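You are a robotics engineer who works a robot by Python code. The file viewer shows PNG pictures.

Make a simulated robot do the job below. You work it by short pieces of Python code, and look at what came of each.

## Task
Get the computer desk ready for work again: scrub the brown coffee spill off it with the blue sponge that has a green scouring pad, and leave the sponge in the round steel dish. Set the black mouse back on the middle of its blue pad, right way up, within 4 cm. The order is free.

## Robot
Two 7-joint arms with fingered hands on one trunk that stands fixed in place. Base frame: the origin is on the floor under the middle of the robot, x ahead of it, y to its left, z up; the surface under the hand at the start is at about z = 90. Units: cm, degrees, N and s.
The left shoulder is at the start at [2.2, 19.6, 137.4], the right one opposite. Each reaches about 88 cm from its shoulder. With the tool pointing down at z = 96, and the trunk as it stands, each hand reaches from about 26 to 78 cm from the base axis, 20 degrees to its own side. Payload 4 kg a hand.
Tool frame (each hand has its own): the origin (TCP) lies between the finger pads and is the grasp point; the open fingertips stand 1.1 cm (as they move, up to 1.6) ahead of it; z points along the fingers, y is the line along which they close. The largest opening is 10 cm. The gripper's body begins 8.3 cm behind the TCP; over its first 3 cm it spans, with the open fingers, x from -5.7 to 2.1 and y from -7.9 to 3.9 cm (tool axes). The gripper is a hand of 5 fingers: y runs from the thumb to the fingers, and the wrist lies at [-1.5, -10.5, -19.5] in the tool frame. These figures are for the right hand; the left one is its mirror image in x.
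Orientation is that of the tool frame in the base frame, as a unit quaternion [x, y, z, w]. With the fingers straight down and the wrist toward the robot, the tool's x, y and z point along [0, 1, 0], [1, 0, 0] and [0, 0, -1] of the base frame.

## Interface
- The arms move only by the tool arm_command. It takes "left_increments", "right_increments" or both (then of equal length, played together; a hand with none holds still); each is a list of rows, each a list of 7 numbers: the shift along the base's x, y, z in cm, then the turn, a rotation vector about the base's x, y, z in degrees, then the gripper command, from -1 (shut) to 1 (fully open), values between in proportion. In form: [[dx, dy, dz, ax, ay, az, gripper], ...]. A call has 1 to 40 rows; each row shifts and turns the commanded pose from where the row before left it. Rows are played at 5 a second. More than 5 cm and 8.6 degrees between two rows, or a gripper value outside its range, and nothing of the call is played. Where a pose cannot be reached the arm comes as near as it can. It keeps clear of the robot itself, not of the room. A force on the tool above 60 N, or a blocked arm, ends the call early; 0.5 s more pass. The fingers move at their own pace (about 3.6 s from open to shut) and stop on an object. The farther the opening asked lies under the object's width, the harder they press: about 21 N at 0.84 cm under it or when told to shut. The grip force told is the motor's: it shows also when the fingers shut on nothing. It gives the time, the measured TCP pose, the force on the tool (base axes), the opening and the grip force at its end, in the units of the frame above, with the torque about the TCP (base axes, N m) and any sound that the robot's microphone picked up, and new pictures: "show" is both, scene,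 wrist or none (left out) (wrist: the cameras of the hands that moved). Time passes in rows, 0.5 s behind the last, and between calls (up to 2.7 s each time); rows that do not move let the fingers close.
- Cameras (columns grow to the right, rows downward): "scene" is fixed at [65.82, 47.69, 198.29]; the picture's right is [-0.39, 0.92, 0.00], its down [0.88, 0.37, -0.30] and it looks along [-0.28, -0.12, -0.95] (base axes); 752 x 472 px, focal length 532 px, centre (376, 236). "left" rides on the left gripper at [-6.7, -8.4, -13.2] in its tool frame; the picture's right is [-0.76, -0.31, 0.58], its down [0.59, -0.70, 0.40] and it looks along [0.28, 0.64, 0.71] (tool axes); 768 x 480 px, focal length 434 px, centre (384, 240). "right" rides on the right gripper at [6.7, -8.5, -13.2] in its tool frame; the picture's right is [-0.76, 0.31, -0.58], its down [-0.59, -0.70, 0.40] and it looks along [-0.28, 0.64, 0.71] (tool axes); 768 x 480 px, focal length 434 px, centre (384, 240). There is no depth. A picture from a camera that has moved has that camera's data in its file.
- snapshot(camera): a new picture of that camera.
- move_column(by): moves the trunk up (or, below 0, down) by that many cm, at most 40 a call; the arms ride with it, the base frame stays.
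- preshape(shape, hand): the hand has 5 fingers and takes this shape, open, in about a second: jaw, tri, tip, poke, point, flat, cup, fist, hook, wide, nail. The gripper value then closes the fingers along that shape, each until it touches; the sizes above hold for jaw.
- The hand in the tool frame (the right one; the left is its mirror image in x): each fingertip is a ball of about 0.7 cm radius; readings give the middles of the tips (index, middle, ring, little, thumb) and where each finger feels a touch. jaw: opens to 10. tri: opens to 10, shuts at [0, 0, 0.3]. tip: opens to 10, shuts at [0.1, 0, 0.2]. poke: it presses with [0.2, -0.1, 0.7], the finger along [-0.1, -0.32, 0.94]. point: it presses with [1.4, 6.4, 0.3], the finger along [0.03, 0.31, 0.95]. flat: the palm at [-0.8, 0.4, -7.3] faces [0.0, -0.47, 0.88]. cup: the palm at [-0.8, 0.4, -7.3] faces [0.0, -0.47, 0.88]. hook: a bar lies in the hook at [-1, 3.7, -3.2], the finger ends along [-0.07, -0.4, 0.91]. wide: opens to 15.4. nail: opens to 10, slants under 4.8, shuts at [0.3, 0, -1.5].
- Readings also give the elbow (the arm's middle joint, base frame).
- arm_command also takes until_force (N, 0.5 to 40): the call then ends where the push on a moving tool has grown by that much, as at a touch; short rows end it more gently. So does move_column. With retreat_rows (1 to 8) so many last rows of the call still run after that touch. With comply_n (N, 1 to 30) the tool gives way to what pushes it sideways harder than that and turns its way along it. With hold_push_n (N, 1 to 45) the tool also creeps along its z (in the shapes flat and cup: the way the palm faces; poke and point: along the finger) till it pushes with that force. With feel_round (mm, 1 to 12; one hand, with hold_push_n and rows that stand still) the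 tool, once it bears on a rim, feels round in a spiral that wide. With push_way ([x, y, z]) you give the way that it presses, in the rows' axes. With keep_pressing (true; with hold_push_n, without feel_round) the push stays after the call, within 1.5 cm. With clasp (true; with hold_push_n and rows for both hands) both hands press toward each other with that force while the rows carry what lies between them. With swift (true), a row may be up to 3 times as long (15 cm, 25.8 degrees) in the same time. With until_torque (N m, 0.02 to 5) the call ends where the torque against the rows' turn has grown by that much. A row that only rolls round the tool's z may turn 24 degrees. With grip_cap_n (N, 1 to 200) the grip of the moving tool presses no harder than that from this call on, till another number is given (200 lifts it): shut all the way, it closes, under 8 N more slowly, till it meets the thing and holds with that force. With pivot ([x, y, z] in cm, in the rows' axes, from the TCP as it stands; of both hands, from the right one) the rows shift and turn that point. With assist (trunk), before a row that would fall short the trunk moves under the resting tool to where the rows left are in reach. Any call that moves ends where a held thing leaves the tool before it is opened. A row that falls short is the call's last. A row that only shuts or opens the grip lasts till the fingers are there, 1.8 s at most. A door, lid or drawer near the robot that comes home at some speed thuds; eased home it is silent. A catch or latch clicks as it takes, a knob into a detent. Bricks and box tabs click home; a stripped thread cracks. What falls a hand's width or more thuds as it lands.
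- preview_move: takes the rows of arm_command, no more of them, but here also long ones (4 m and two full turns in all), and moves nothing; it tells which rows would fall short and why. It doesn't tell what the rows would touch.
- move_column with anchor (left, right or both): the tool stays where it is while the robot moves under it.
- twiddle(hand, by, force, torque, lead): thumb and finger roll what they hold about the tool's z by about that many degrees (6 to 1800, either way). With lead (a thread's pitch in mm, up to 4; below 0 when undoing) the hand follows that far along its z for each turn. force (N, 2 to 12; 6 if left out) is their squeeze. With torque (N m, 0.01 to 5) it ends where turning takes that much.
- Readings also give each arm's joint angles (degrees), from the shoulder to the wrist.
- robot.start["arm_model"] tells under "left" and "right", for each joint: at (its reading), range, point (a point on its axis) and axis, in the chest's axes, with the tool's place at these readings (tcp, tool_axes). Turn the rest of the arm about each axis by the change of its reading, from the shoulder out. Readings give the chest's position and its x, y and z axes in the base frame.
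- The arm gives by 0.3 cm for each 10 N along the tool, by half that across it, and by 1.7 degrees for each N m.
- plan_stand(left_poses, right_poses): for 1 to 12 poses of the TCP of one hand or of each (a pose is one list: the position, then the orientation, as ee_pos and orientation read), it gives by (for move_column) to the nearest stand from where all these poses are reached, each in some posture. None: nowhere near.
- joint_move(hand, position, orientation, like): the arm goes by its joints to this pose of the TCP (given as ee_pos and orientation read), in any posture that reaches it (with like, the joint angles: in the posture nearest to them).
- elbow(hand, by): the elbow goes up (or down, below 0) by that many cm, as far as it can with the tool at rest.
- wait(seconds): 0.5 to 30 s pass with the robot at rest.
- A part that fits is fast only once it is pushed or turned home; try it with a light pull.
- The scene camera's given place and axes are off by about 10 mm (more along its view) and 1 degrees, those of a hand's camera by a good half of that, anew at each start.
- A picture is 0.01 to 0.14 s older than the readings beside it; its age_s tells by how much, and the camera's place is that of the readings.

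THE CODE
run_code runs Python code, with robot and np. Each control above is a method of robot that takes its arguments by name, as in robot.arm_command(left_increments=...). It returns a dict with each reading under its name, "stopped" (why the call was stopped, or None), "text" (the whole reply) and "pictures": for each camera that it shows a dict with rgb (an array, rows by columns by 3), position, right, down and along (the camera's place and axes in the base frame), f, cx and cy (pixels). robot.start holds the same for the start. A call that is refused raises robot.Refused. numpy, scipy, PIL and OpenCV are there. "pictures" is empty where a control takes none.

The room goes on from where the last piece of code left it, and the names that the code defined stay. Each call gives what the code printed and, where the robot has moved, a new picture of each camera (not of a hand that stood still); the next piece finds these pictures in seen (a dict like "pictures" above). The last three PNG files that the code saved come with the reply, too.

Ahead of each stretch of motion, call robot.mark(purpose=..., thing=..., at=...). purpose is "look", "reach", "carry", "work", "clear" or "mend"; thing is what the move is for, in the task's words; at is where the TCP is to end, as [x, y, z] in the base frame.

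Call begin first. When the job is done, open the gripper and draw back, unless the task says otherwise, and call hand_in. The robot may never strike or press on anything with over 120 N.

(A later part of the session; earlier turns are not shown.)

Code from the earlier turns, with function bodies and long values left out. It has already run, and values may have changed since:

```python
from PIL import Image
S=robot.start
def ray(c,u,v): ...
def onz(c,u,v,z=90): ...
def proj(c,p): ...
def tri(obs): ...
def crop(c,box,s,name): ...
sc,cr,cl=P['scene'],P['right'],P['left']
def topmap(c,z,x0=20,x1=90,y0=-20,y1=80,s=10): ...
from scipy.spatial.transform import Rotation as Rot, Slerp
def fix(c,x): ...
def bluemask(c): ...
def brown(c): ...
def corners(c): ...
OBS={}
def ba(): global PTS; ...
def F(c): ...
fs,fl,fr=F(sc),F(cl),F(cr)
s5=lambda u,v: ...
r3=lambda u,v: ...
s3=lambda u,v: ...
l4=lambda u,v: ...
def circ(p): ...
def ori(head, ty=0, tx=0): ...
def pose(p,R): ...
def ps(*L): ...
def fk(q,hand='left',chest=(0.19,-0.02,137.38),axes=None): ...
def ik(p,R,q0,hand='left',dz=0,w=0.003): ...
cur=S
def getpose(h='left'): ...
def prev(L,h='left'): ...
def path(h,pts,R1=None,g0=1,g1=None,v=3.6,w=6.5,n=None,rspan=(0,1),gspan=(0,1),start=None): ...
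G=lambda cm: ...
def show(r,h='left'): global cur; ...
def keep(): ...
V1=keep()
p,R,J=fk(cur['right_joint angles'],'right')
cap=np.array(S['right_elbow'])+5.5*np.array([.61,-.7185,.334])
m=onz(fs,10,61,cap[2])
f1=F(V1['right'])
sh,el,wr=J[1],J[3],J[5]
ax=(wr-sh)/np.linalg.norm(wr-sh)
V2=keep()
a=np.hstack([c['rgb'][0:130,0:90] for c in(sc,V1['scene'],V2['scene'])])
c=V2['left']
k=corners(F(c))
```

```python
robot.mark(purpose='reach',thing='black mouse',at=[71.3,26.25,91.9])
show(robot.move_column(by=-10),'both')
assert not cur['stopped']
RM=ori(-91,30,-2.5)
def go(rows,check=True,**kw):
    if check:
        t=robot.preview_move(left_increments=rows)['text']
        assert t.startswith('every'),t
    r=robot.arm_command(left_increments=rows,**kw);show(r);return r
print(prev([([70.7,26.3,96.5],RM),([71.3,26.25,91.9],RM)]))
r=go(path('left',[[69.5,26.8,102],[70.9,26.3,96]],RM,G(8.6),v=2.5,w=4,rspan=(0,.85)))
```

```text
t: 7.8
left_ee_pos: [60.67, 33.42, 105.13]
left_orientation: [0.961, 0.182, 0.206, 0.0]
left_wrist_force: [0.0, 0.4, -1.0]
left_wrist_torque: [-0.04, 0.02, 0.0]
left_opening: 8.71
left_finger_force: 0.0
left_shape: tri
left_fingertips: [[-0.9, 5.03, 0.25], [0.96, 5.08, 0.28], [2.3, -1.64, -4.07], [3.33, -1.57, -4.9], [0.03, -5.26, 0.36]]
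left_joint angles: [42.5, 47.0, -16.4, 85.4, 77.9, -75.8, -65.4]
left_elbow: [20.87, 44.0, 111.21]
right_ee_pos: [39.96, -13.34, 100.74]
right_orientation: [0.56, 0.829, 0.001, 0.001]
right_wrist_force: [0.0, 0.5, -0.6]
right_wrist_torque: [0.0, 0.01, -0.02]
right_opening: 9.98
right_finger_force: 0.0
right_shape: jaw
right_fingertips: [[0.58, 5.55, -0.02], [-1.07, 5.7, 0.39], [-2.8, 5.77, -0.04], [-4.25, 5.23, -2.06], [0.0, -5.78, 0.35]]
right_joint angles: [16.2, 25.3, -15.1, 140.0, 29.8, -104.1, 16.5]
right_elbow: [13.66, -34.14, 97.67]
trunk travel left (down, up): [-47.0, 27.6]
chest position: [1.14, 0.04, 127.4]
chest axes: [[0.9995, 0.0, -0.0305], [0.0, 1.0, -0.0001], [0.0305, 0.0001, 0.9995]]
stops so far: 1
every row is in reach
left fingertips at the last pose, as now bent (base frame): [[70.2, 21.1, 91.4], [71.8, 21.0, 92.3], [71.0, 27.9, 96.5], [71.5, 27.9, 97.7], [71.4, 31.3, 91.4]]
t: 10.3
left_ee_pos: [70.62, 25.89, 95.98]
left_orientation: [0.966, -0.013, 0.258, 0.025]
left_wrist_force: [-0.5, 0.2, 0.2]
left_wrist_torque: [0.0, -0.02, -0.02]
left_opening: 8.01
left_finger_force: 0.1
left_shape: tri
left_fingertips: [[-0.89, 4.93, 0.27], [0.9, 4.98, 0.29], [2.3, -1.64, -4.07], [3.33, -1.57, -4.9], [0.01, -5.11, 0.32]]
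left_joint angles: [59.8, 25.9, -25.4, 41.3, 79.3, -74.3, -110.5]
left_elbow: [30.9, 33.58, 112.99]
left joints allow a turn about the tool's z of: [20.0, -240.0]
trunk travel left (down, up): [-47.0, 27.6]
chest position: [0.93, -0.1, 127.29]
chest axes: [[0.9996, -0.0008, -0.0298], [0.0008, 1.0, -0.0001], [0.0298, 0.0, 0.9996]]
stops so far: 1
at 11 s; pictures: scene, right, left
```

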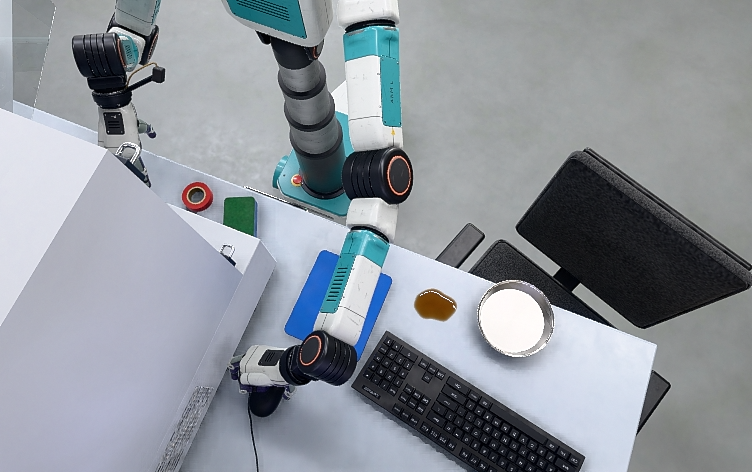

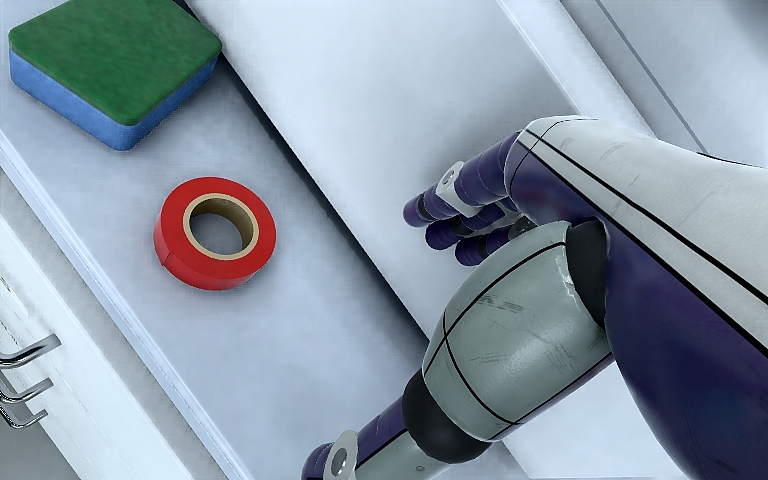

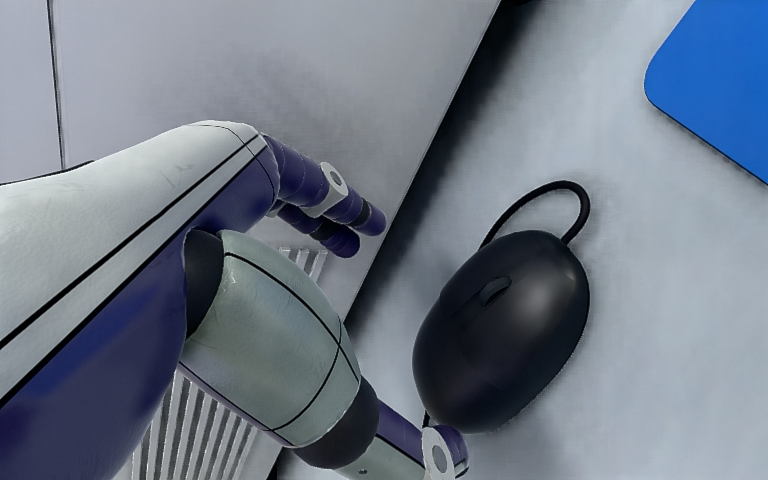

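```python
V3=keep()
OBS['wheel']+= [(V2['left'],558.5,292.5),(V3['left'],494.5,290)]
OBS['cord']+= [(V2['left'],598.5,284),(V3['left'],564,241.5)]
OBS['padfarr']+=[(V2['left'],653.46,236.37)]
k=corners(F(V3['left']));print(k)
if 'farr' in k:OBS['padfarr']+=[(V3['left'],*k['farr'])]
OBS['screw']=[(cr,352.3,128.5),(V1['right'],455.5,103.5)]
OBS['tape']=[(V2['scene'],196.5,195),(V1['right'],179.5,286.7),(V3['right'],220,227)]
ba()
fs=F(sc)
Image.fromarray(np.hstack([topmap(c_,91.2,60,82,14,36,24) for c_ in(fs,F(V3['left']))])).save('b.png')
a=V3['left']['rgb'][160:460,380:640].astype(float);Image.fromarray((255*(a/255)**.55).astype('u1')).resize((780,900),Image.BICUBIC).save('a.png')
```

```text
{}
scene [-0.48  0.16  0.63 -0.36  0.03  0.9 ]
left [-0.01  0.19 -0.06  0.02 -0.28 -0.02]
right [-0.08  0.03 -0.01  0.02 -0.86 -0.09]
zt 90.30835314634083 cost 78.45780058567077
padfarl [60.8  40.59 90.62] [[0.1, 0.3], [0.5, 0.2]]
padfarr [60.5  24.4  90.62] [[-0.3, 0.4], [0.0, 0.0], [-0.3, -0.1], [0.2, -0.3]]
padnearl [42.08 41.01 90.61] [[0.3, 0.3], [0.4, -0.1]]
padnearr [41.76 24.79 90.6 ] [[0.1, -0.1], [-0.0, -0.1]]
spill [44.04 50.77 90.35] [[-1.0, -0.3], [-1.1, 0.3]]
wheel [68.37 26.41 92.4 ] [[0.3, -0.1], [0.7, 0.9], [-0.4, 0.6], [0.1, -0.6], [-0.6, 0.5]]
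cord [65.64 26.42 90.9 ] [[-0.3, -0.5], [-1.6, -0.1], [0.8, -0.4], [-0.4, -0.3], [0.7, -0.1]]
mb [48.18 17.68 92.43] [[0.0, -0.0], [0.0, -0.0]]
mt [ 48.19  17.64 108.21] [[-0.1, 0.0], [-0.1, -0.0]]
mi [ 55.01  17.64 108.15] [[-0.1, -0.0], [-0.1, -0.0]]
kb1 [52.66 43.64 90.79] [[-0.1, -0.0], [-0.1, 0.1]]
kb2 [65.14 41.22 92.14] [[-0.0, -0.0], [-0.0, 0.0]]
k0 [55.44 49.34 92.34] [[0.2, 0.0], [0.2, -0.2]]
kctrl [57.3  59.96 92.53] [[0.0, -0.0], [0.0, -0.0]]
kup [58.14 54.06 92.69] [[0.1, 0.0], [0.1, -0.1]]
screw [94.18  8.31 77.73] [[1.4, -0.7], [-67.9, 0.4]]
tape [40.92 -4.65 91.54] [[0.4, -0.0], [-0.5, 0.0], [0.8, 0.0]]
at 11 s; pictures: b.png, a.png
```

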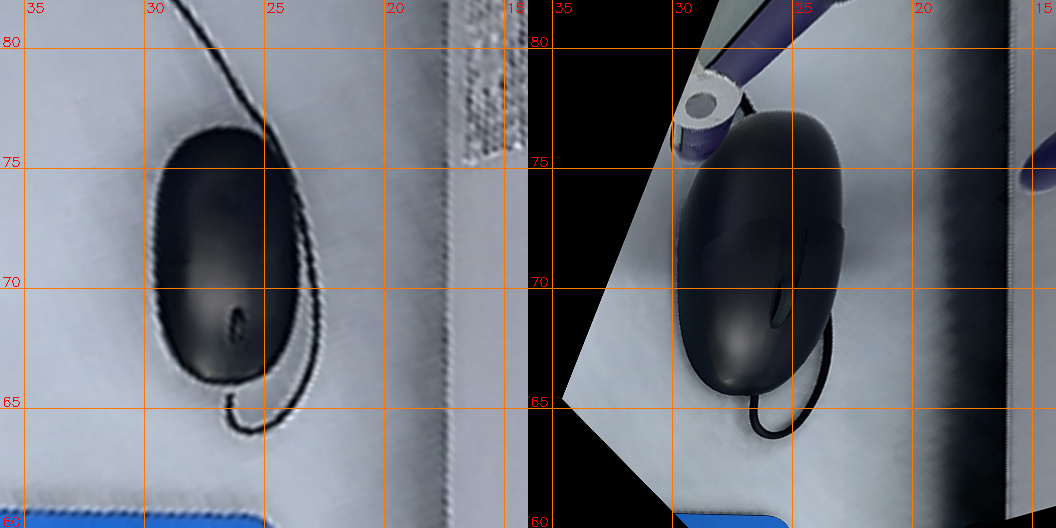

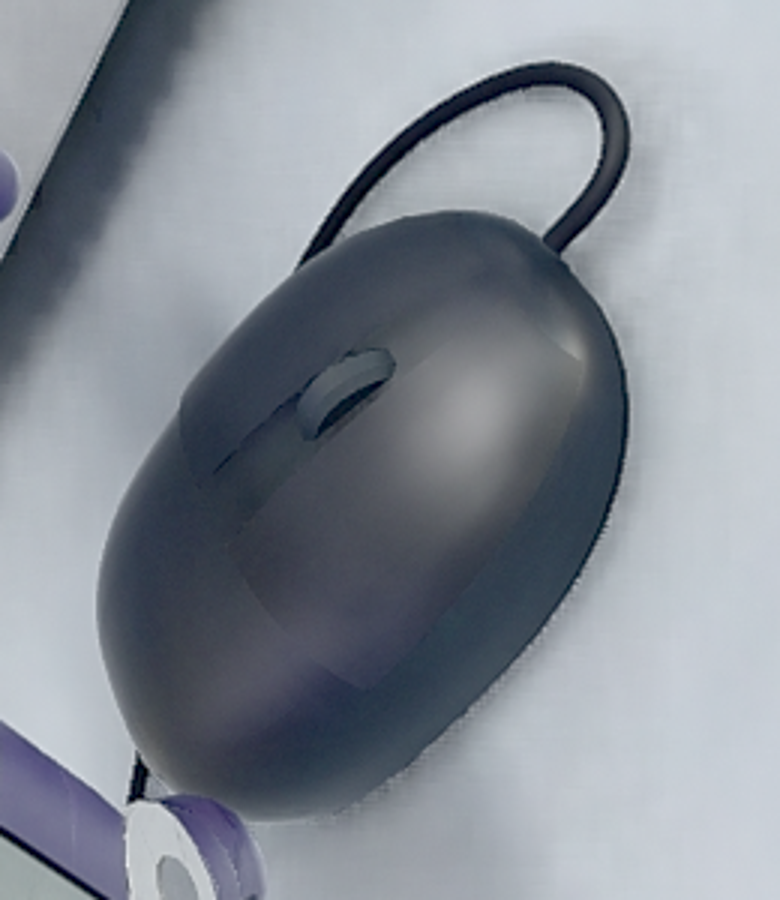

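```python
del OBS['screw'];ba();fs=F(sc)
Image.fromarray(np.hstack([topmap(c_,90.8,60,82,14,36,24) for c_ in(fs,F(V3['left']))])).save('b.png')
for t in(22,25,27):print(t,prev([([71.5,26.4,91.8],ori(-91,t,-2))]))
```

```text
scene [-0.4   0.15  0.59 -0.39 -0.01  1.01]
left [-0.    0.21 -0.02  0.09 -0.27  0.03]
right [-0.12  0.08 -0.1  -0.03 -0.7  -0.02]
zt 90.23655102184182 cost 10.26983294027914
padfarl [60.87 40.56 90.55] [[0.1, 0.3], [0.6, 0.2]]
padfarr [60.54 24.35 90.54] [[-0.3, 0.4], [0.1, 0.1], [-0.3, -0.1], [0.2, -0.3]]
padnearl [42.13 41.02 90.54] [[0.3, 0.3], [0.4, -0.1]]
padnearr [41.78 24.78 90.53] [[0.1, -0.1], [-0.0, -0.1]]
spill [44.11 50.78 90.27] [[-1.0, -0.4], [-1.2, 0.3]]
wheel [68.43 26.35 92.34] [[0.2, -0.0], [0.8, 0.9], [-0.5, 0.6], [-0.0, -0.6], [-0.6, 0.6]]
cord [65.69 26.37 90.84] [[-0.3, -0.5], [-1.5, -0.1], [0.7, -0.4], [-0.4, -0.4], [0.7, -0.1]]
mb [48.18 17.65 92.32] [[0.1, -0.0], [0.1, -0.0]]
mt [ 48.18  17.64 108.14] [[-0.1, 0.0], [-0.0, -0.0]]
mi [ 55.02  17.62 108.11] [[-0.1, -0.0], [-0.1, -0.0]]
kb1 [52.72 43.63 90.72] [[-0.1, -0.0], [-0.1, 0.1]]
kb2 [65.22 41.19 92.08] [[-0.0, -0.0], [-0.0, 0.0]]
k0 [55.52 49.33 92.27] [[0.2, 0.0], [0.2, -0.2]]
kctrl [57.39 59.96 92.46] [[0.0, -0.0], [0.0, -0.0]]
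kup [58.23 54.05 92.63] [[0.1, 0.0], [0.1, -0.1]]
tape [40.9 -4.7 91.5] [[0.3, -0.0], [-0.7, -0.1], [0.8, 0.1]]
22 left hand would fall short: row 1 (row 1: the arm is stretched; short by 1.6 cm and 3.0 degrees; the last pose is in reach with the trunk moved by -5.0 cm; with assist the robot looks for a place from which the rows are in reach)
left fingertips at the last pose, as now bent (base frame): [[70.6, 21.8, 91.4], [72.3, 21.6, 92.0], [72.2, 28.4, 96.4], [72.8, 28.4, 97.5], [71.8, 31.7, 91.4]]
25 left hand would fall short: row 1 (row 1: the arm is stretched; short by 1.0 cm and 1.0 degrees; the last pose is in reach with the trunk moved by -5.0 cm; with assist the robot looks for a place from which the rows are in reach)
left fingertips at the last pose, as now bent (base frame): [[70.6, 21.8, 91.4], [72.3, 21.6, 92.0], [71.9, 28.4, 96.4], [72.5, 28.4, 97.6], [71.8, 31.7, 91.4]]
27 left hand would fall short: row 1 (row 1: the arm is stretched; short by 0.3 cm and 0.0 degrees; the last pose is in reach with the trunk moved by -5.0 cm; with assist the robot looks for a place from which the rows are in reach)
left fingertips at the last pose, as now bent (base frame): [[70.7, 21.8, 91.3], [72.3, 21.6, 92.1], [71.8, 28.4, 96.4], [72.3, 28.4, 97.6], [71.8, 31.7, 91.4]]
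at 14 s; pictures: scene, b.png
```

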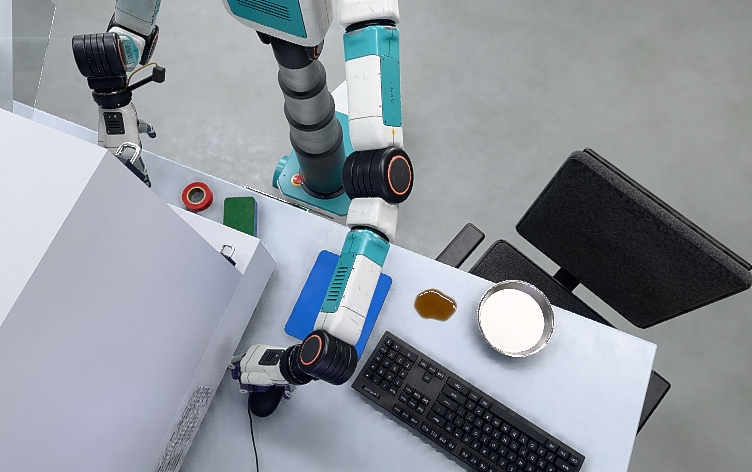

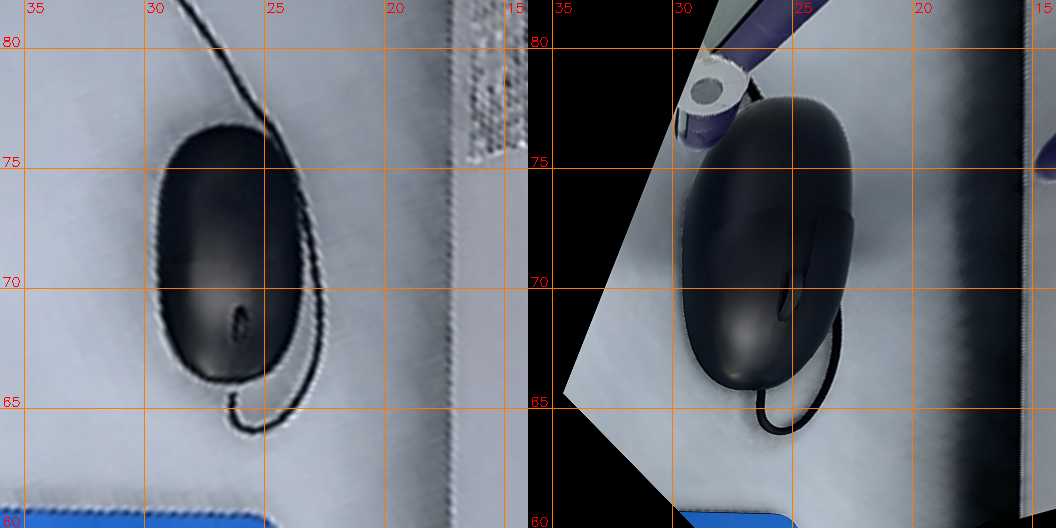

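```python
r=go(path('left',[[71.3,26.35,94.5],[71.35,26.35,91.95]],None,G(8.6),v=1.2),until_force=5)
assert not r['stopped']
r=go([[0,0,0,0,0,0,-1]]*3,check=False,grip_cap_n=10)
p,R=getpose();print(p+R.apply(cur['left_fingertips']))
```

```text
t: 18.7
left_ee_pos: [71.52, 26.66, 91.94]
left_orientation: [0.966, -0.013, 0.258, 0.025]
left_wrist_force: [0.5, -0.9, -0.3]
left_wrist_torque: [0.01, -0.03, 0.01]
left_opening: 8.01
left_finger_force: 0.1
left_shape: tri
left_fingertips: [[-0.89, 4.93, 0.27], [0.9, 4.98, 0.29], [2.3, -1.64, -4.07], [3.33, -1.57, -4.9], [0.01, -5.11, 0.32]]
left_joint angles: [64.3, 21.5, -24.7, 23.7, 79.5, -71.5, -122.7]
left_elbow: [32.95, 31.05, 114.76]
left joints allow a turn about the tool's z of: [0.0, -230.0]
trunk travel left (down, up): [-47.0, 27.6]
chest position: [0.92, -0.11, 127.29]
chest axes: [[0.9996, 0.0, -0.0298], [0.0, 1.0, 0.0], [0.0298, 0.0, 0.9996]]
stops so far: 1
t: 21.8
left_ee_pos: [71.39, 26.59, 92.07]
left_orientation: [0.966, -0.012, 0.259, 0.025]
left_wrist_force: [-0.4, -0.2, 2.6]
left_mean force: [0.05, 0.02, 0.56]
left_wrist_torque: [0.04, 0.0, 0.01]
left_opening: 5.2
left_finger_force: 9.7
left_shape: tri
left_fingertips: [[-0.86, 3.51, 0.41], [0.88, 2.93, 0.4], [2.38, -1.89, -5.06], [3.21, -1.71, -6.16], [0.05, -3.23, 0.27]]
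left_touch: [[-0.89, 2.94, -0.04], [0.83, 2.54, 0.52], -, -, [-0.13, -2.57, 0.46]]
left_joint angles: [64.2, 21.6, -24.7, 23.9, 79.5, -71.5, -122.6]
left_elbow: [32.95, 31.05, 114.76]
left joints allow a turn about the tool's z of: [0.0, -230.0]
trunk travel left (down, up): [-47.0, 27.6]
chest position: [0.89, -0.11, 127.29]
chest axes: [[0.9996, 0.0, -0.0296], [0.0, 1.0, 0.0], [0.0296, 0.0, 0.9996]]
stops so far: 1
[[70.72 23.07 91.43]
 [72.25 23.63 92.29]
 [70.99 28.73 97.56]
 [71.15 28.6  98.93]
 [71.68 29.8  91.73]]
at 22 s; pictures: scene, left
```

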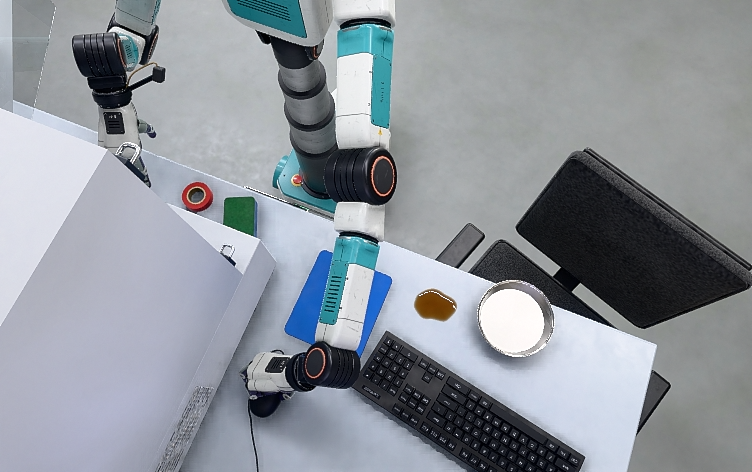

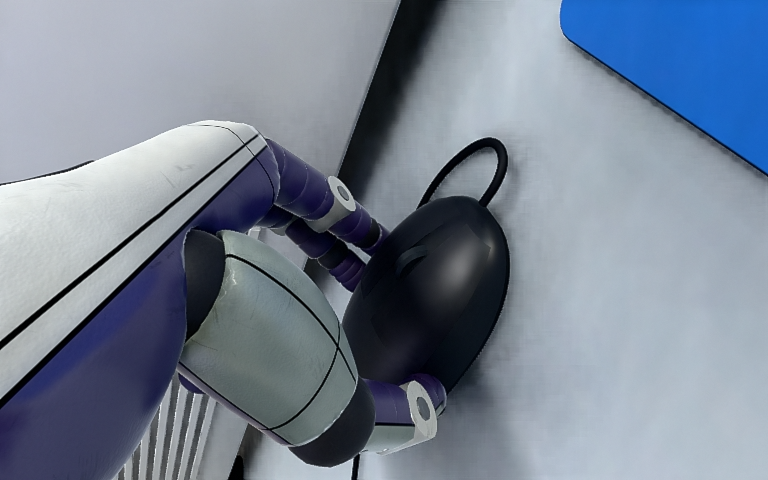

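```python
V4=keep()
robot.mark(purpose='carry',thing='black mouse',at=[51.4,32.7,92.3])
r=go(path('left',[[70.8,26.7,95.3],[63,29.2,95.3]],None,-1,v=1.6))
```

```text
t: 23.1
left_ee_pos: [67.53, 27.69, 94.73]
left_orientation: [0.966, -0.012, 0.258, 0.024]
left_wrist_force: [-0.9, -0.8, -0.5]
left_wrist_torque: [0.03, -0.04, 0.01]
left_opening: 2.48
left_finger_force: 0.0
left_shape: tri
left_fingertips: [[-0.86, 2.33, 0.36], [0.97, 1.56, 0.37], [2.48, -1.66, -4.21], [3.29, -1.6, -5.12], [0.04, -1.96, 0.25]]
left_joint angles: [51.9, 30.6, -22.8, 52.9, 80.1, -74.9, -107.0]
left_elbow: [27.72, 36.03, 110.19]
left joints allow a turn about the tool's z of: [80.0, -160.0]
trunk travel left (down, up): [-47.0, 27.7]
chest position: [0.88, -0.08, 127.29]
chest axes: [[0.9996, -0.0001, -0.0295], [0.0001, 1.0, -0.0003], [0.0295, 0.0003, 0.9996]]
stops so far: 1
stopped in row 5 (left hand): the held thing left the tool; the commanded pose is now the measured one
at 23 s; pictures: scene, left
```

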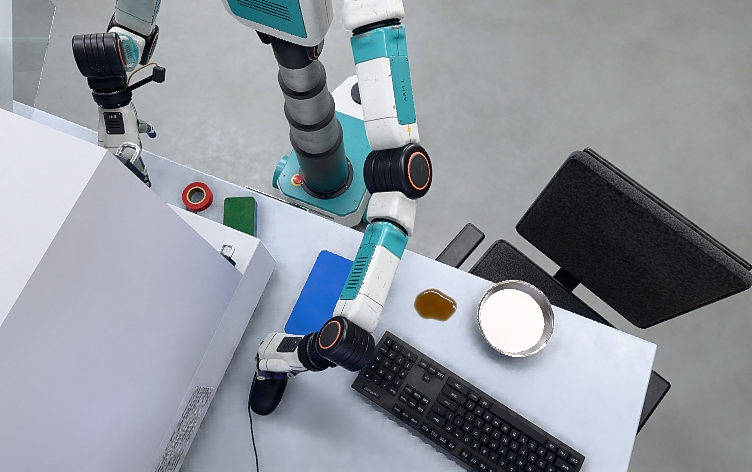

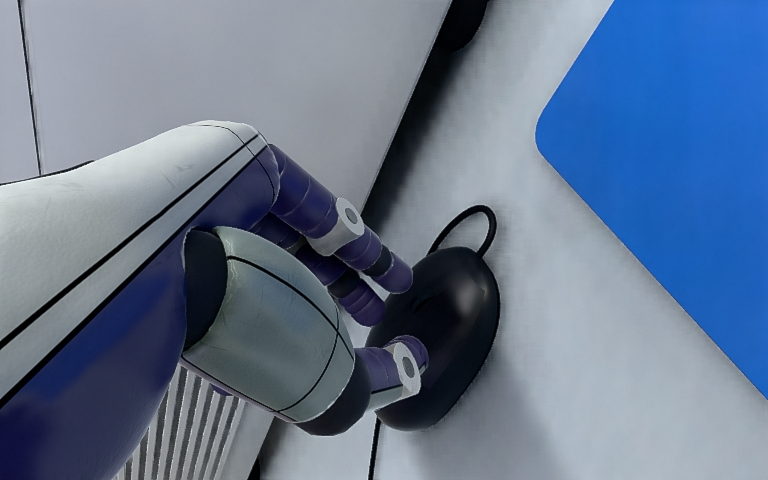

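```python
V5=keep()
Image.fromarray(np.hstack([topmap(c_,90.8,60,82,14,36,20) for c_ in(fs,F(V5['scene']),F(V5['left']))])).save('b.png')
print(onz(F(V5['left']),479,255,90.84),onz(F(V4['left']),482,204,90.84))
RM2=ori(-91,30,-5)
print(RM2.apply([[-0.89,4.93,0.27],[0.9,4.98,0.29],[0.01,-5.11,0.32],[-0.86,3.7,0.41],[0.88,3.4,0.4],[0.05,-3.6,0.28]]))
print(prev([([70.8,26.5,95.5],RM2),([70.9,26.5,91.2],RM2)]))
```

```text
[65.1  26.16 90.84] [65.77 26.53 90.84]
[[-0.94 -4.92 -0.31]
 [ 0.62 -5.    0.58]
 [ 0.48  5.06 -0.66]
 [-0.77 -3.71 -0.5 ]
 [ 0.75 -3.44  0.35]
 [ 0.4   3.56 -0.49]]
every row is in reach
left fingertips at the last pose, as now bent (base frame): [[70.3, 25.4, 90.6], [71.9, 25.9, 91.3], [71.1, 28.6, 95.7], [71.4, 28.5, 96.9], [71.1, 27.7, 90.8]]
at 24 s; pictures: scene, left, b.png
```

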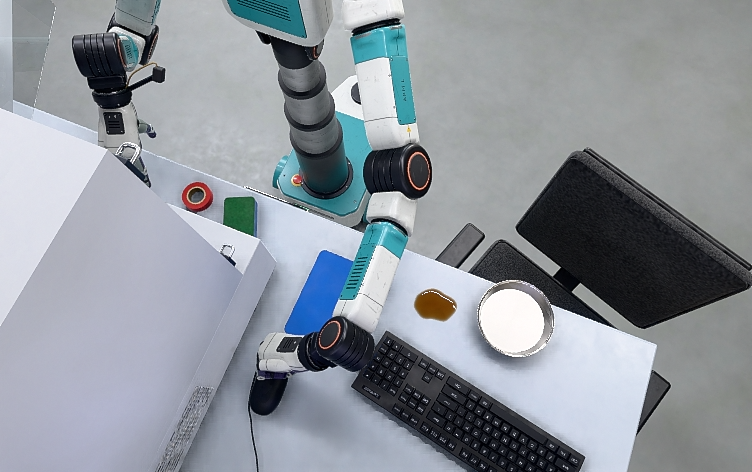

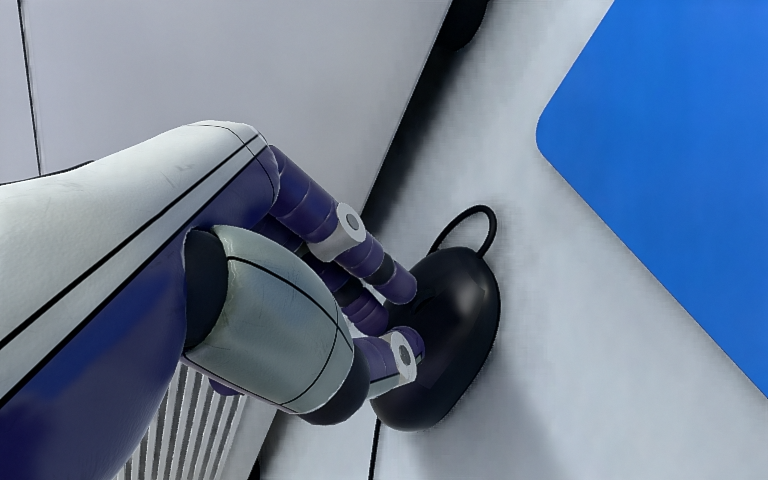

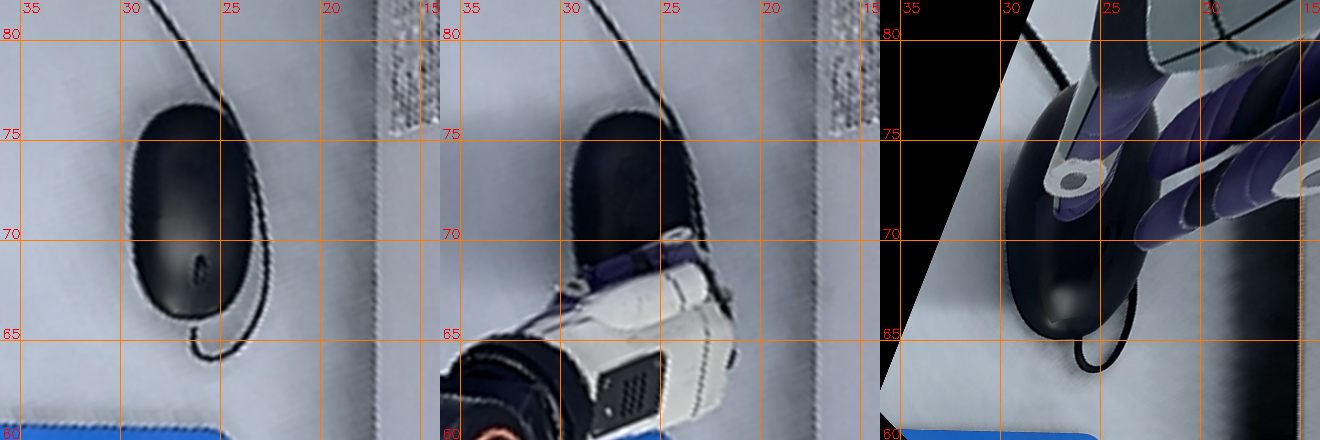

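```python
robot.mark(purpose='mend',thing='black mouse',at=[70.9,26.4,91.3])
rows=path('left',[[70.8,26.45,95.3],[70.8,26.45,94.4]],RM2,G(8.6),n=11)
rows+=[[0,0,-.6,0,0,0,G(8.6)]]*3
r=go(rows)
assert not r['stopped'] and cur['left_opening']>7.5
r=go([[0,0,-.25,0,0,0,G(8.6)]]*7,until_force=2.5)
p,R=getpose();print(p+R.apply(cur['left_fingertips']))
```

```text
t: 27.0
left_ee_pos: [70.71, 26.49, 92.64]
left_orientation: [0.964, -0.02, 0.26, 0.045]
left_wrist_force: [-0.6, 0.4, 0.3]
left_wrist_torque: [-0.03, -0.01, 0.02]
left_opening: 8.75
left_finger_force: 0.1
left_shape: tri
left_fingertips: [[-0.85, 4.87, 0.2], [0.93, 4.98, 0.39], [2.42, -1.7, -4.07], [3.31, -1.6, -4.93], [-0.01, -5.05, 0.29]]
left_joint angles: [61.8, 23.0, -23.0, 28.8, 80.5, -74.0, -121.4]
left_elbow: [31.91, 31.99, 113.9]
left joints allow a turn about the tool's z of: [0.0, -240.0]
trunk travel left (down, up): [-47.0, 27.7]
chest position: [0.92, -0.11, 127.29]
chest axes: [[0.9996, 0.0, -0.0298], [0.0, 1.0, 0.0], [0.0298, 0.0, 0.9996]]
stops so far: 1
t: 28.7
left_ee_pos: [70.82, 26.42, 91.69]
left_orientation: [0.965, -0.02, 0.259, 0.044]
left_wrist_force: [0.2, 0.3, 0.5]
left_wrist_torque: [0.05, 0.02, 0.03]
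left_opening: 8.76
left_finger_force: 0.1
left_shape: tri
left_fingertips: [[-0.85, 4.87, 0.2], [0.93, 4.98, 0.39], [2.42, -1.7, -4.07], [3.31, -1.6, -4.93], [-0.01, -5.05, 0.29]]
left_touch: [-, -, -, -, [-0.32, -5.6, 1.17]]
left_joint angles: [63.3, 21.6, -22.8, 23.7, 80.3, -73.1, -124.7]
left_elbow: [32.66, 31.08, 114.45]
left joints allow a turn about the tool's z of: [0.0, -150.0]
trunk travel left (down, up): [-47.0, 27.7]
chest position: [0.9, -0.11, 127.29]
chest axes: [[0.9996, 0.0, -0.0297], [0.0, 1.0, 0.0], [0.0297, 0.0, 0.9996]]
stops so far: 1
stopped in row 6 (left hand): the force on the tool changed by as much as was asked; the commanded pose now lies on the row's line, as far along as the tool got
[[69.89 21.57 91.45]
 [71.51 21.41 92.19]
 [70.99 28.46 96.29]
 [71.33 28.43 97.48]
 [71.27 31.42 91.06]]
at 29 s; pictures: scene, left
```

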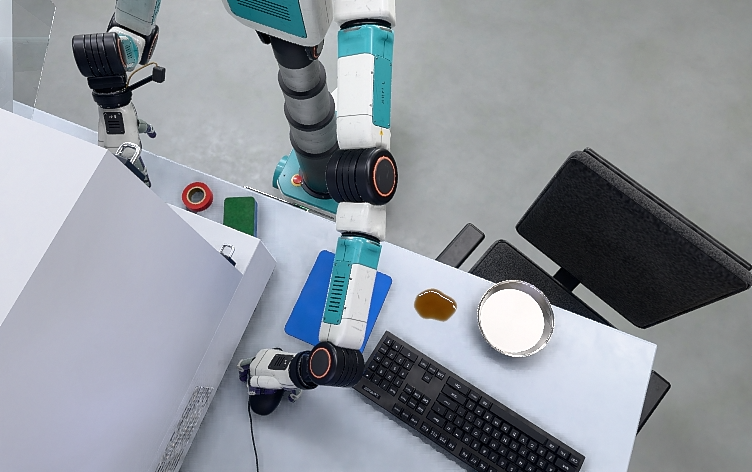

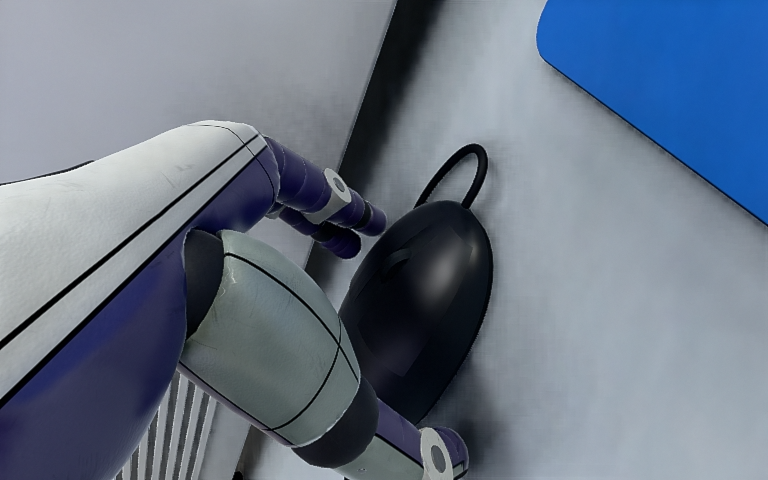

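```python
p,R=getpose();rv=np.degrees((ori(-91,30,-2.3)*R.inv()).as_rotvec())
rows=[[0,0,-.16,*map(float,rv/2),G(7.5)],[0,0,-.16,*map(float,rv/2),G(7)]]+[[0,0,0,0,0,0,-1]]*3
r=go(rows,grip_cap_n=12)
p,R=getpose();print(p+R.apply(cur['left_fingertips']));print(cur['left_touch'])
```

```text
t: 32.6
left_ee_pos: [70.79, 26.4, 91.44]
left_orientation: [0.965, -0.012, 0.261, 0.023]
left_wrist_force: [0.4, -0.2, 2.5]
left_mean force: [-0.02, 0.69, 3.07]
left_wrist_torque: [0.03, -0.04, 0.05]
left_opening: 4.91
left_finger_force: 12.2
left_shape: tri
left_fingertips: [[-0.95, 3.28, 0.44], [0.74, 3.06, 0.4], [2.32, -2.02, -5.19], [3.1, -1.87, -6.04], [-0.02, -3.41, 0.31]]
left_touch: [[-0.92, 2.82, 0.43], [0.68, 2.61, 0.61], -, -, [0.03, -3.13, 0.49]]
left_joint angles: [60.3, 22.9, -23.8, 30.9, 78.6, -71.4, -119.4]
left_elbow: [31.75, 31.7, 113.06]
left joints allow a turn about the tool's z of: [10.0, -140.0]
trunk travel left (down, up): [-47.0, 27.7]
chest position: [0.88, -0.11, 127.29]
chest axes: [[0.9996, 0.0, -0.0295], [0.0, 1.0, 0.0], [0.0295, 0.0, 0.9996]]
stops so far: 1
[[70.08 23.11 90.71]
 [71.52 23.32 91.58]
 [70.25 28.65 97.01]
 [70.49 28.54 98.14]
 [71.05 29.79 91.03]]
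[[-0.92, 2.82, 0.43], [0.68, 2.61, 0.61], None, None, [0.03, -3.13, 0.49]]
at 33 s; pictures: scene, left
```

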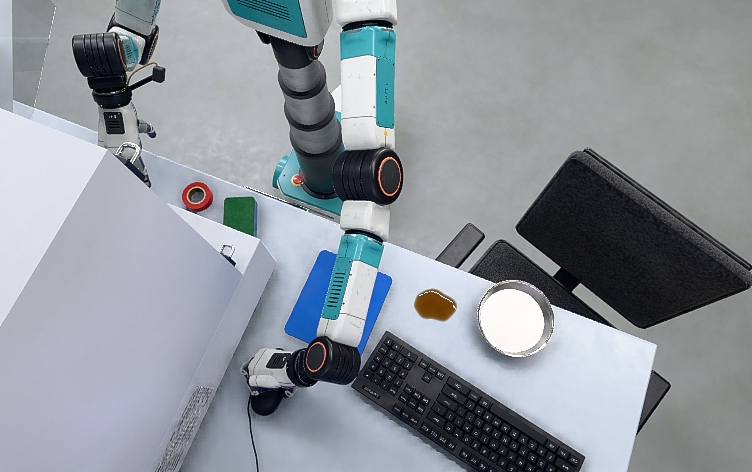

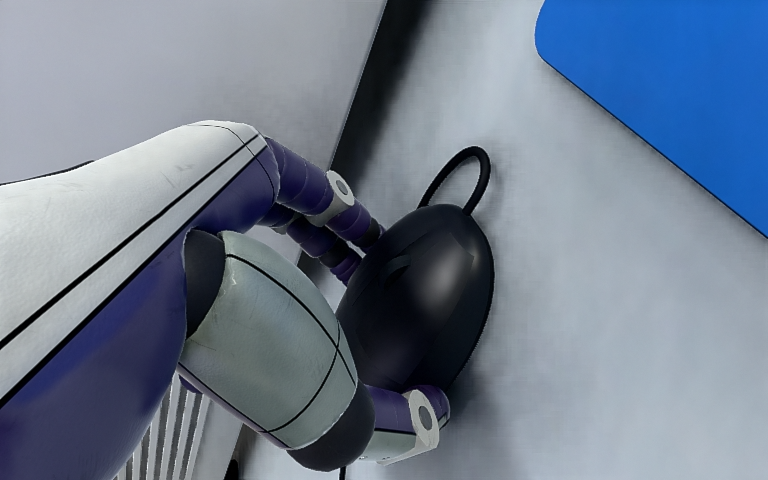

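```python
V6=keep()
robot.mark(purpose='carry',thing='black mouse',at=[51.4,32.7,91.8])
r=go(path('left',[[70.75,26.4,93.3],[69.5,26.8,93.5],[65,28.3,93.5]],None,-1,v=.9))
```

```text
t: 35.4
left_ee_pos: [64.9, 28.34, 93.39]
left_orientation: [0.965, -0.012, 0.26, 0.024]
left_wrist_force: [0.2, 0.3, -0.6]
left_wrist_torque: [0.02, 0.03, -0.01]
left_opening: 4.59
left_finger_force: 12.2
left_shape: tri
left_fingertips: [[-0.82, 3.18, 0.29], [0.82, 2.6, 0.29], [2.3, -2.05, -5.39], [3.13, -1.67, -6.31], [-0.05, -3.3, 0.3]]
left_touch: [[-0.89, 2.66, 0.11], [0.75, 2.2, 0.54], -, -, [-0.17, -2.97, 0.41]]
left_joint angles: [45.4, 33.3, -20.2, 61.0, 80.3, -74.7, -105.2]
left_elbow: [25.06, 37.94, 108.0]
left joints allow a turn about the tool's z of: [100.0, -140.0]
trunk travel left (down, up): [-47.0, 27.7]
chest position: [0.92, -0.1, 127.29]
chest axes: [[0.9996, 0.0, -0.0298], [0.0, 1.0, -0.0001], [0.0298, 0.0001, 0.9996]]
stops so far: 1
at 35 s; pictures: scene, left
```

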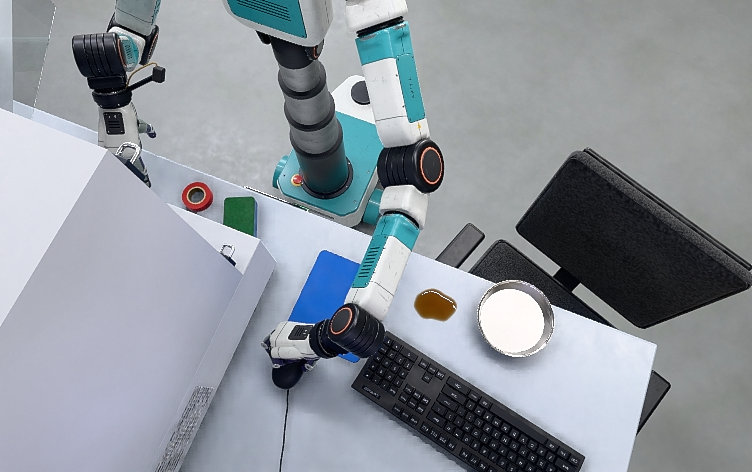

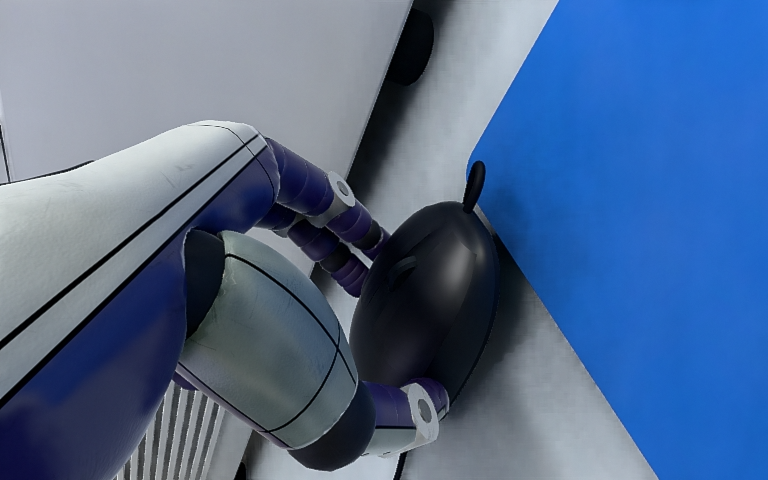

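```python
r=go(path('left',[[53,32.1,93.6],[51.45,32.5,93.4],[51.45,32.5,92.8]],None,-1,v=1.5))
assert not r['stopped'] and abs(cur['left_wrist_force'][0])<2.5
r=go([[0,0,-.25,0,0,0,-1]]*5,check=False,until_force=2.5)
```

```text
t: 37.6
left_ee_pos: [53.2, 31.81, 93.39]
left_orientation: [0.965, -0.011, 0.261, 0.023]
left_wrist_force: [0.0, 0.5, 0.1]
left_wrist_torque: [0.0, -0.02, -0.04]
left_opening: 2.75
left_finger_force: 0.0
left_shape: tri
left_fingertips: [[-0.85, 2.29, 0.42], [0.91, 1.87, 0.41], [2.33, -1.66, -4.29], [3.38, -1.59, -5.16], [0.07, -2.07, 0.14]]
left_joint angles: [21.1, 47.0, -9.1, 89.5, 87.4, -73.0, -97.6]
left_elbow: [13.29, 44.3, 105.7]
left joints allow a turn about the tool's z of: [170.0, -120.0]
trunk travel left (down, up): [-47.0, 27.7]
chest position: [0.92, 0.08, 127.36]
chest axes: [[0.9996, -0.0001, -0.0292], [0.0001, 1.0, -0.0003], [0.0292, 0.0003, 0.9996]]
heard: click
stops so far: 1
stopped in row 11 (left hand): the held thing left the tool; the commanded pose is now the measured one
Traceback (most recent call last):
  File "code26", line 3, in <module>
    assert not r['stopped'] and abs(cur['left_wrist_force'][0])<2.5
           ^^^^^^^^^^^^^^^^^^^^^^^^^^^^^^^^^^^^^^^^^^^^^^^^^^^^^^^^
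AssertionError
at 38 s; pictures: scene, left
```

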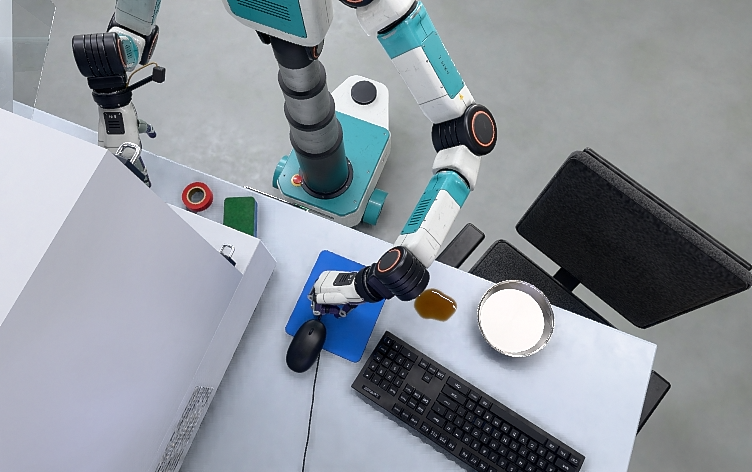

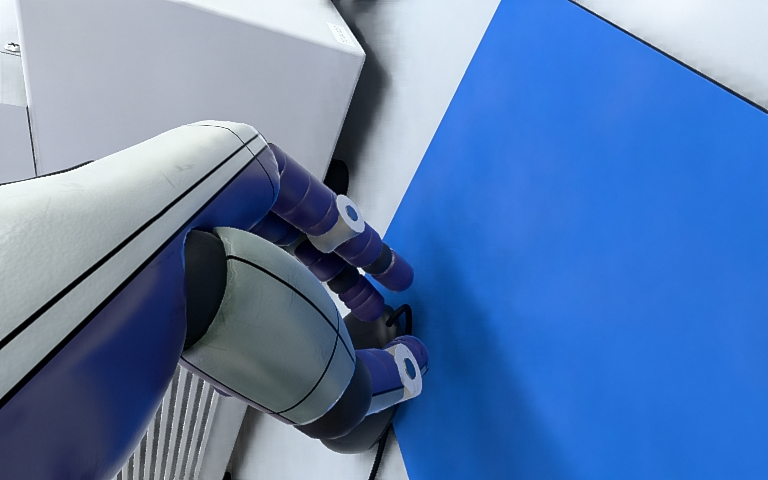

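```python
V7=keep()
Image.fromarray(np.hstack([topmap(c_,90.6,38,86,18,44,18) for c_ in(fs,F(V7['scene']))])).save('b.png')
crop(V7['scene'],(260,290,380,472),5,'a.png')
a=V7['left']['rgb'][240:480,280:480].astype(float);Image.fromarray((255*(a/255)**.6).astype('u1')).resize((800,960),Image.BICUBIC).save('c.png')
print([onz(F(cl),280+u/4,v/4,90.3) for u,v in[(310,120),(360,127),(410,147),(630,142),(800,146),(1090,120)]])
```

```text
[array([118.13,  47.01,  90.3 ]), array([113.84,  45.2 ,  90.3 ]), array([108.95,  43.88,  90.3 ]), array([96.48, 36.72, 90.3 ]), array([88.38, 32.5 , 90.3 ]), array([78.72, 25.99, 90.3 ])]
at 38 s; pictures: b.png, a.png, c.png
```

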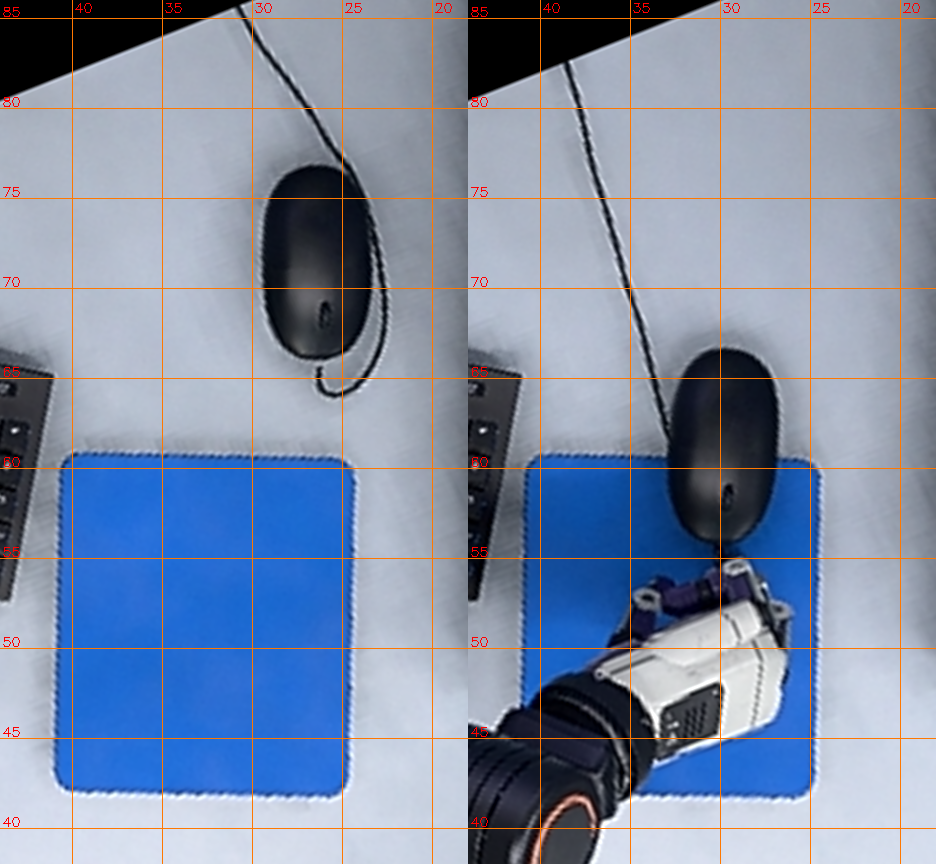

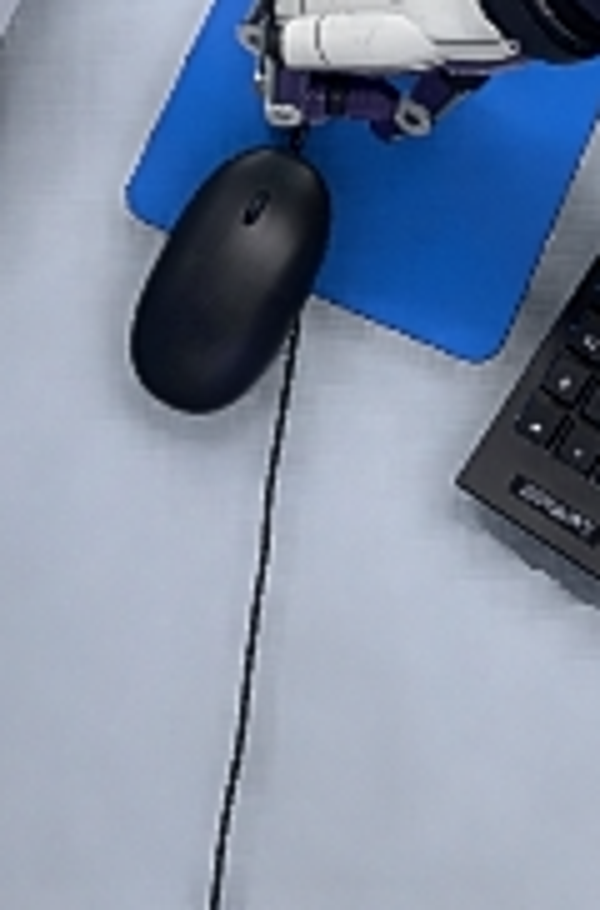

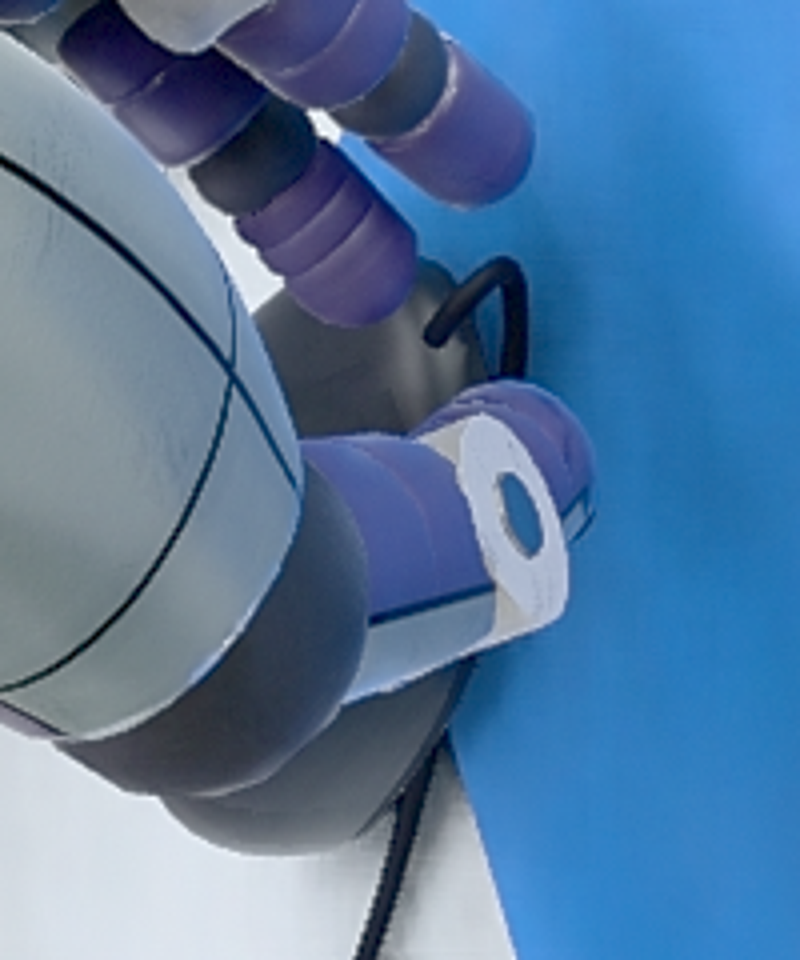

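```python
RM3=ori(-92,10,0)
t=prev([([62.2,29.8,95.5],RM3),([62.2,29.8,91.2],RM3),([52.2,32.7,91.9],RM3)]);print(t);assert t.startswith('every')
robot.mark(purpose='mend',thing='black mouse',at=[62.2,29.8,91.4])
rows=path('left',[[54.5,31.4,96.2],[62.2,29.8,96.8],[62.2,29.8,92.3]],RM3,G(8.6),n=17,rspan=(0,.8))
r=go(rows)
V8=keep() if False else None
c=dict(robot.snapshot(camera='left')['pictures']['left'],name='left')
Image.fromarray(topmap(F(c),90.9,50,72,19,41,24)).save('b.png')
p,R=getpose();print(p+R.apply(cur['left_fingertips']))
```

```text
every row is in reach
left fingertips at the last pose, as now bent (base frame): [[51.4, 31.7, 91.5], [53.1, 32.4, 91.7], [54.0, 34.5, 96.4], [54.7, 34.3, 97.3], [52.3, 33.7, 91.6]]
t: 42.3
left_ee_pos: [62.26, 29.82, 92.28]
left_orientation: [0.996, -0.018, 0.085, 0.001]
left_wrist_force: [0.1, -0.7, 0.2]
left_wrist_torque: [0.04, -0.03, -0.02]
left_opening: 8.7
left_finger_force: 0.1
left_shape: tri
left_fingertips: [[-0.77, 4.92, 0.22], [0.8, 5.0, 0.41], [2.36, -1.7, -4.1], [3.39, -1.68, -4.85], [0.05, -5.13, 0.27]]
left_joint angles: [57.0, 30.5, -27.9, 44.1, 77.7, -89.0, -99.2]
left_elbow: [29.17, 35.87, 112.26]
left joints allow a turn about the tool's z of: [20.0, -240.0]
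trunk travel left (down, up): [-47.0, 27.7]
chest position: [0.86, -0.01, 127.03]
chest axes: [[0.9996, -0.0001, -0.0298], [0.0001, 1.0, -0.0001], [0.0298, 0.0001, 0.9996]]
stops so far: 1
[[61.36 24.93 91.93]
 [62.94 24.79 92.01]
 [63.95 31.46 96.72]
 [64.84 31.4  97.64]
 [62.54 34.94 92.03]]
at 42 s; pictures: scene, left, b.png
```

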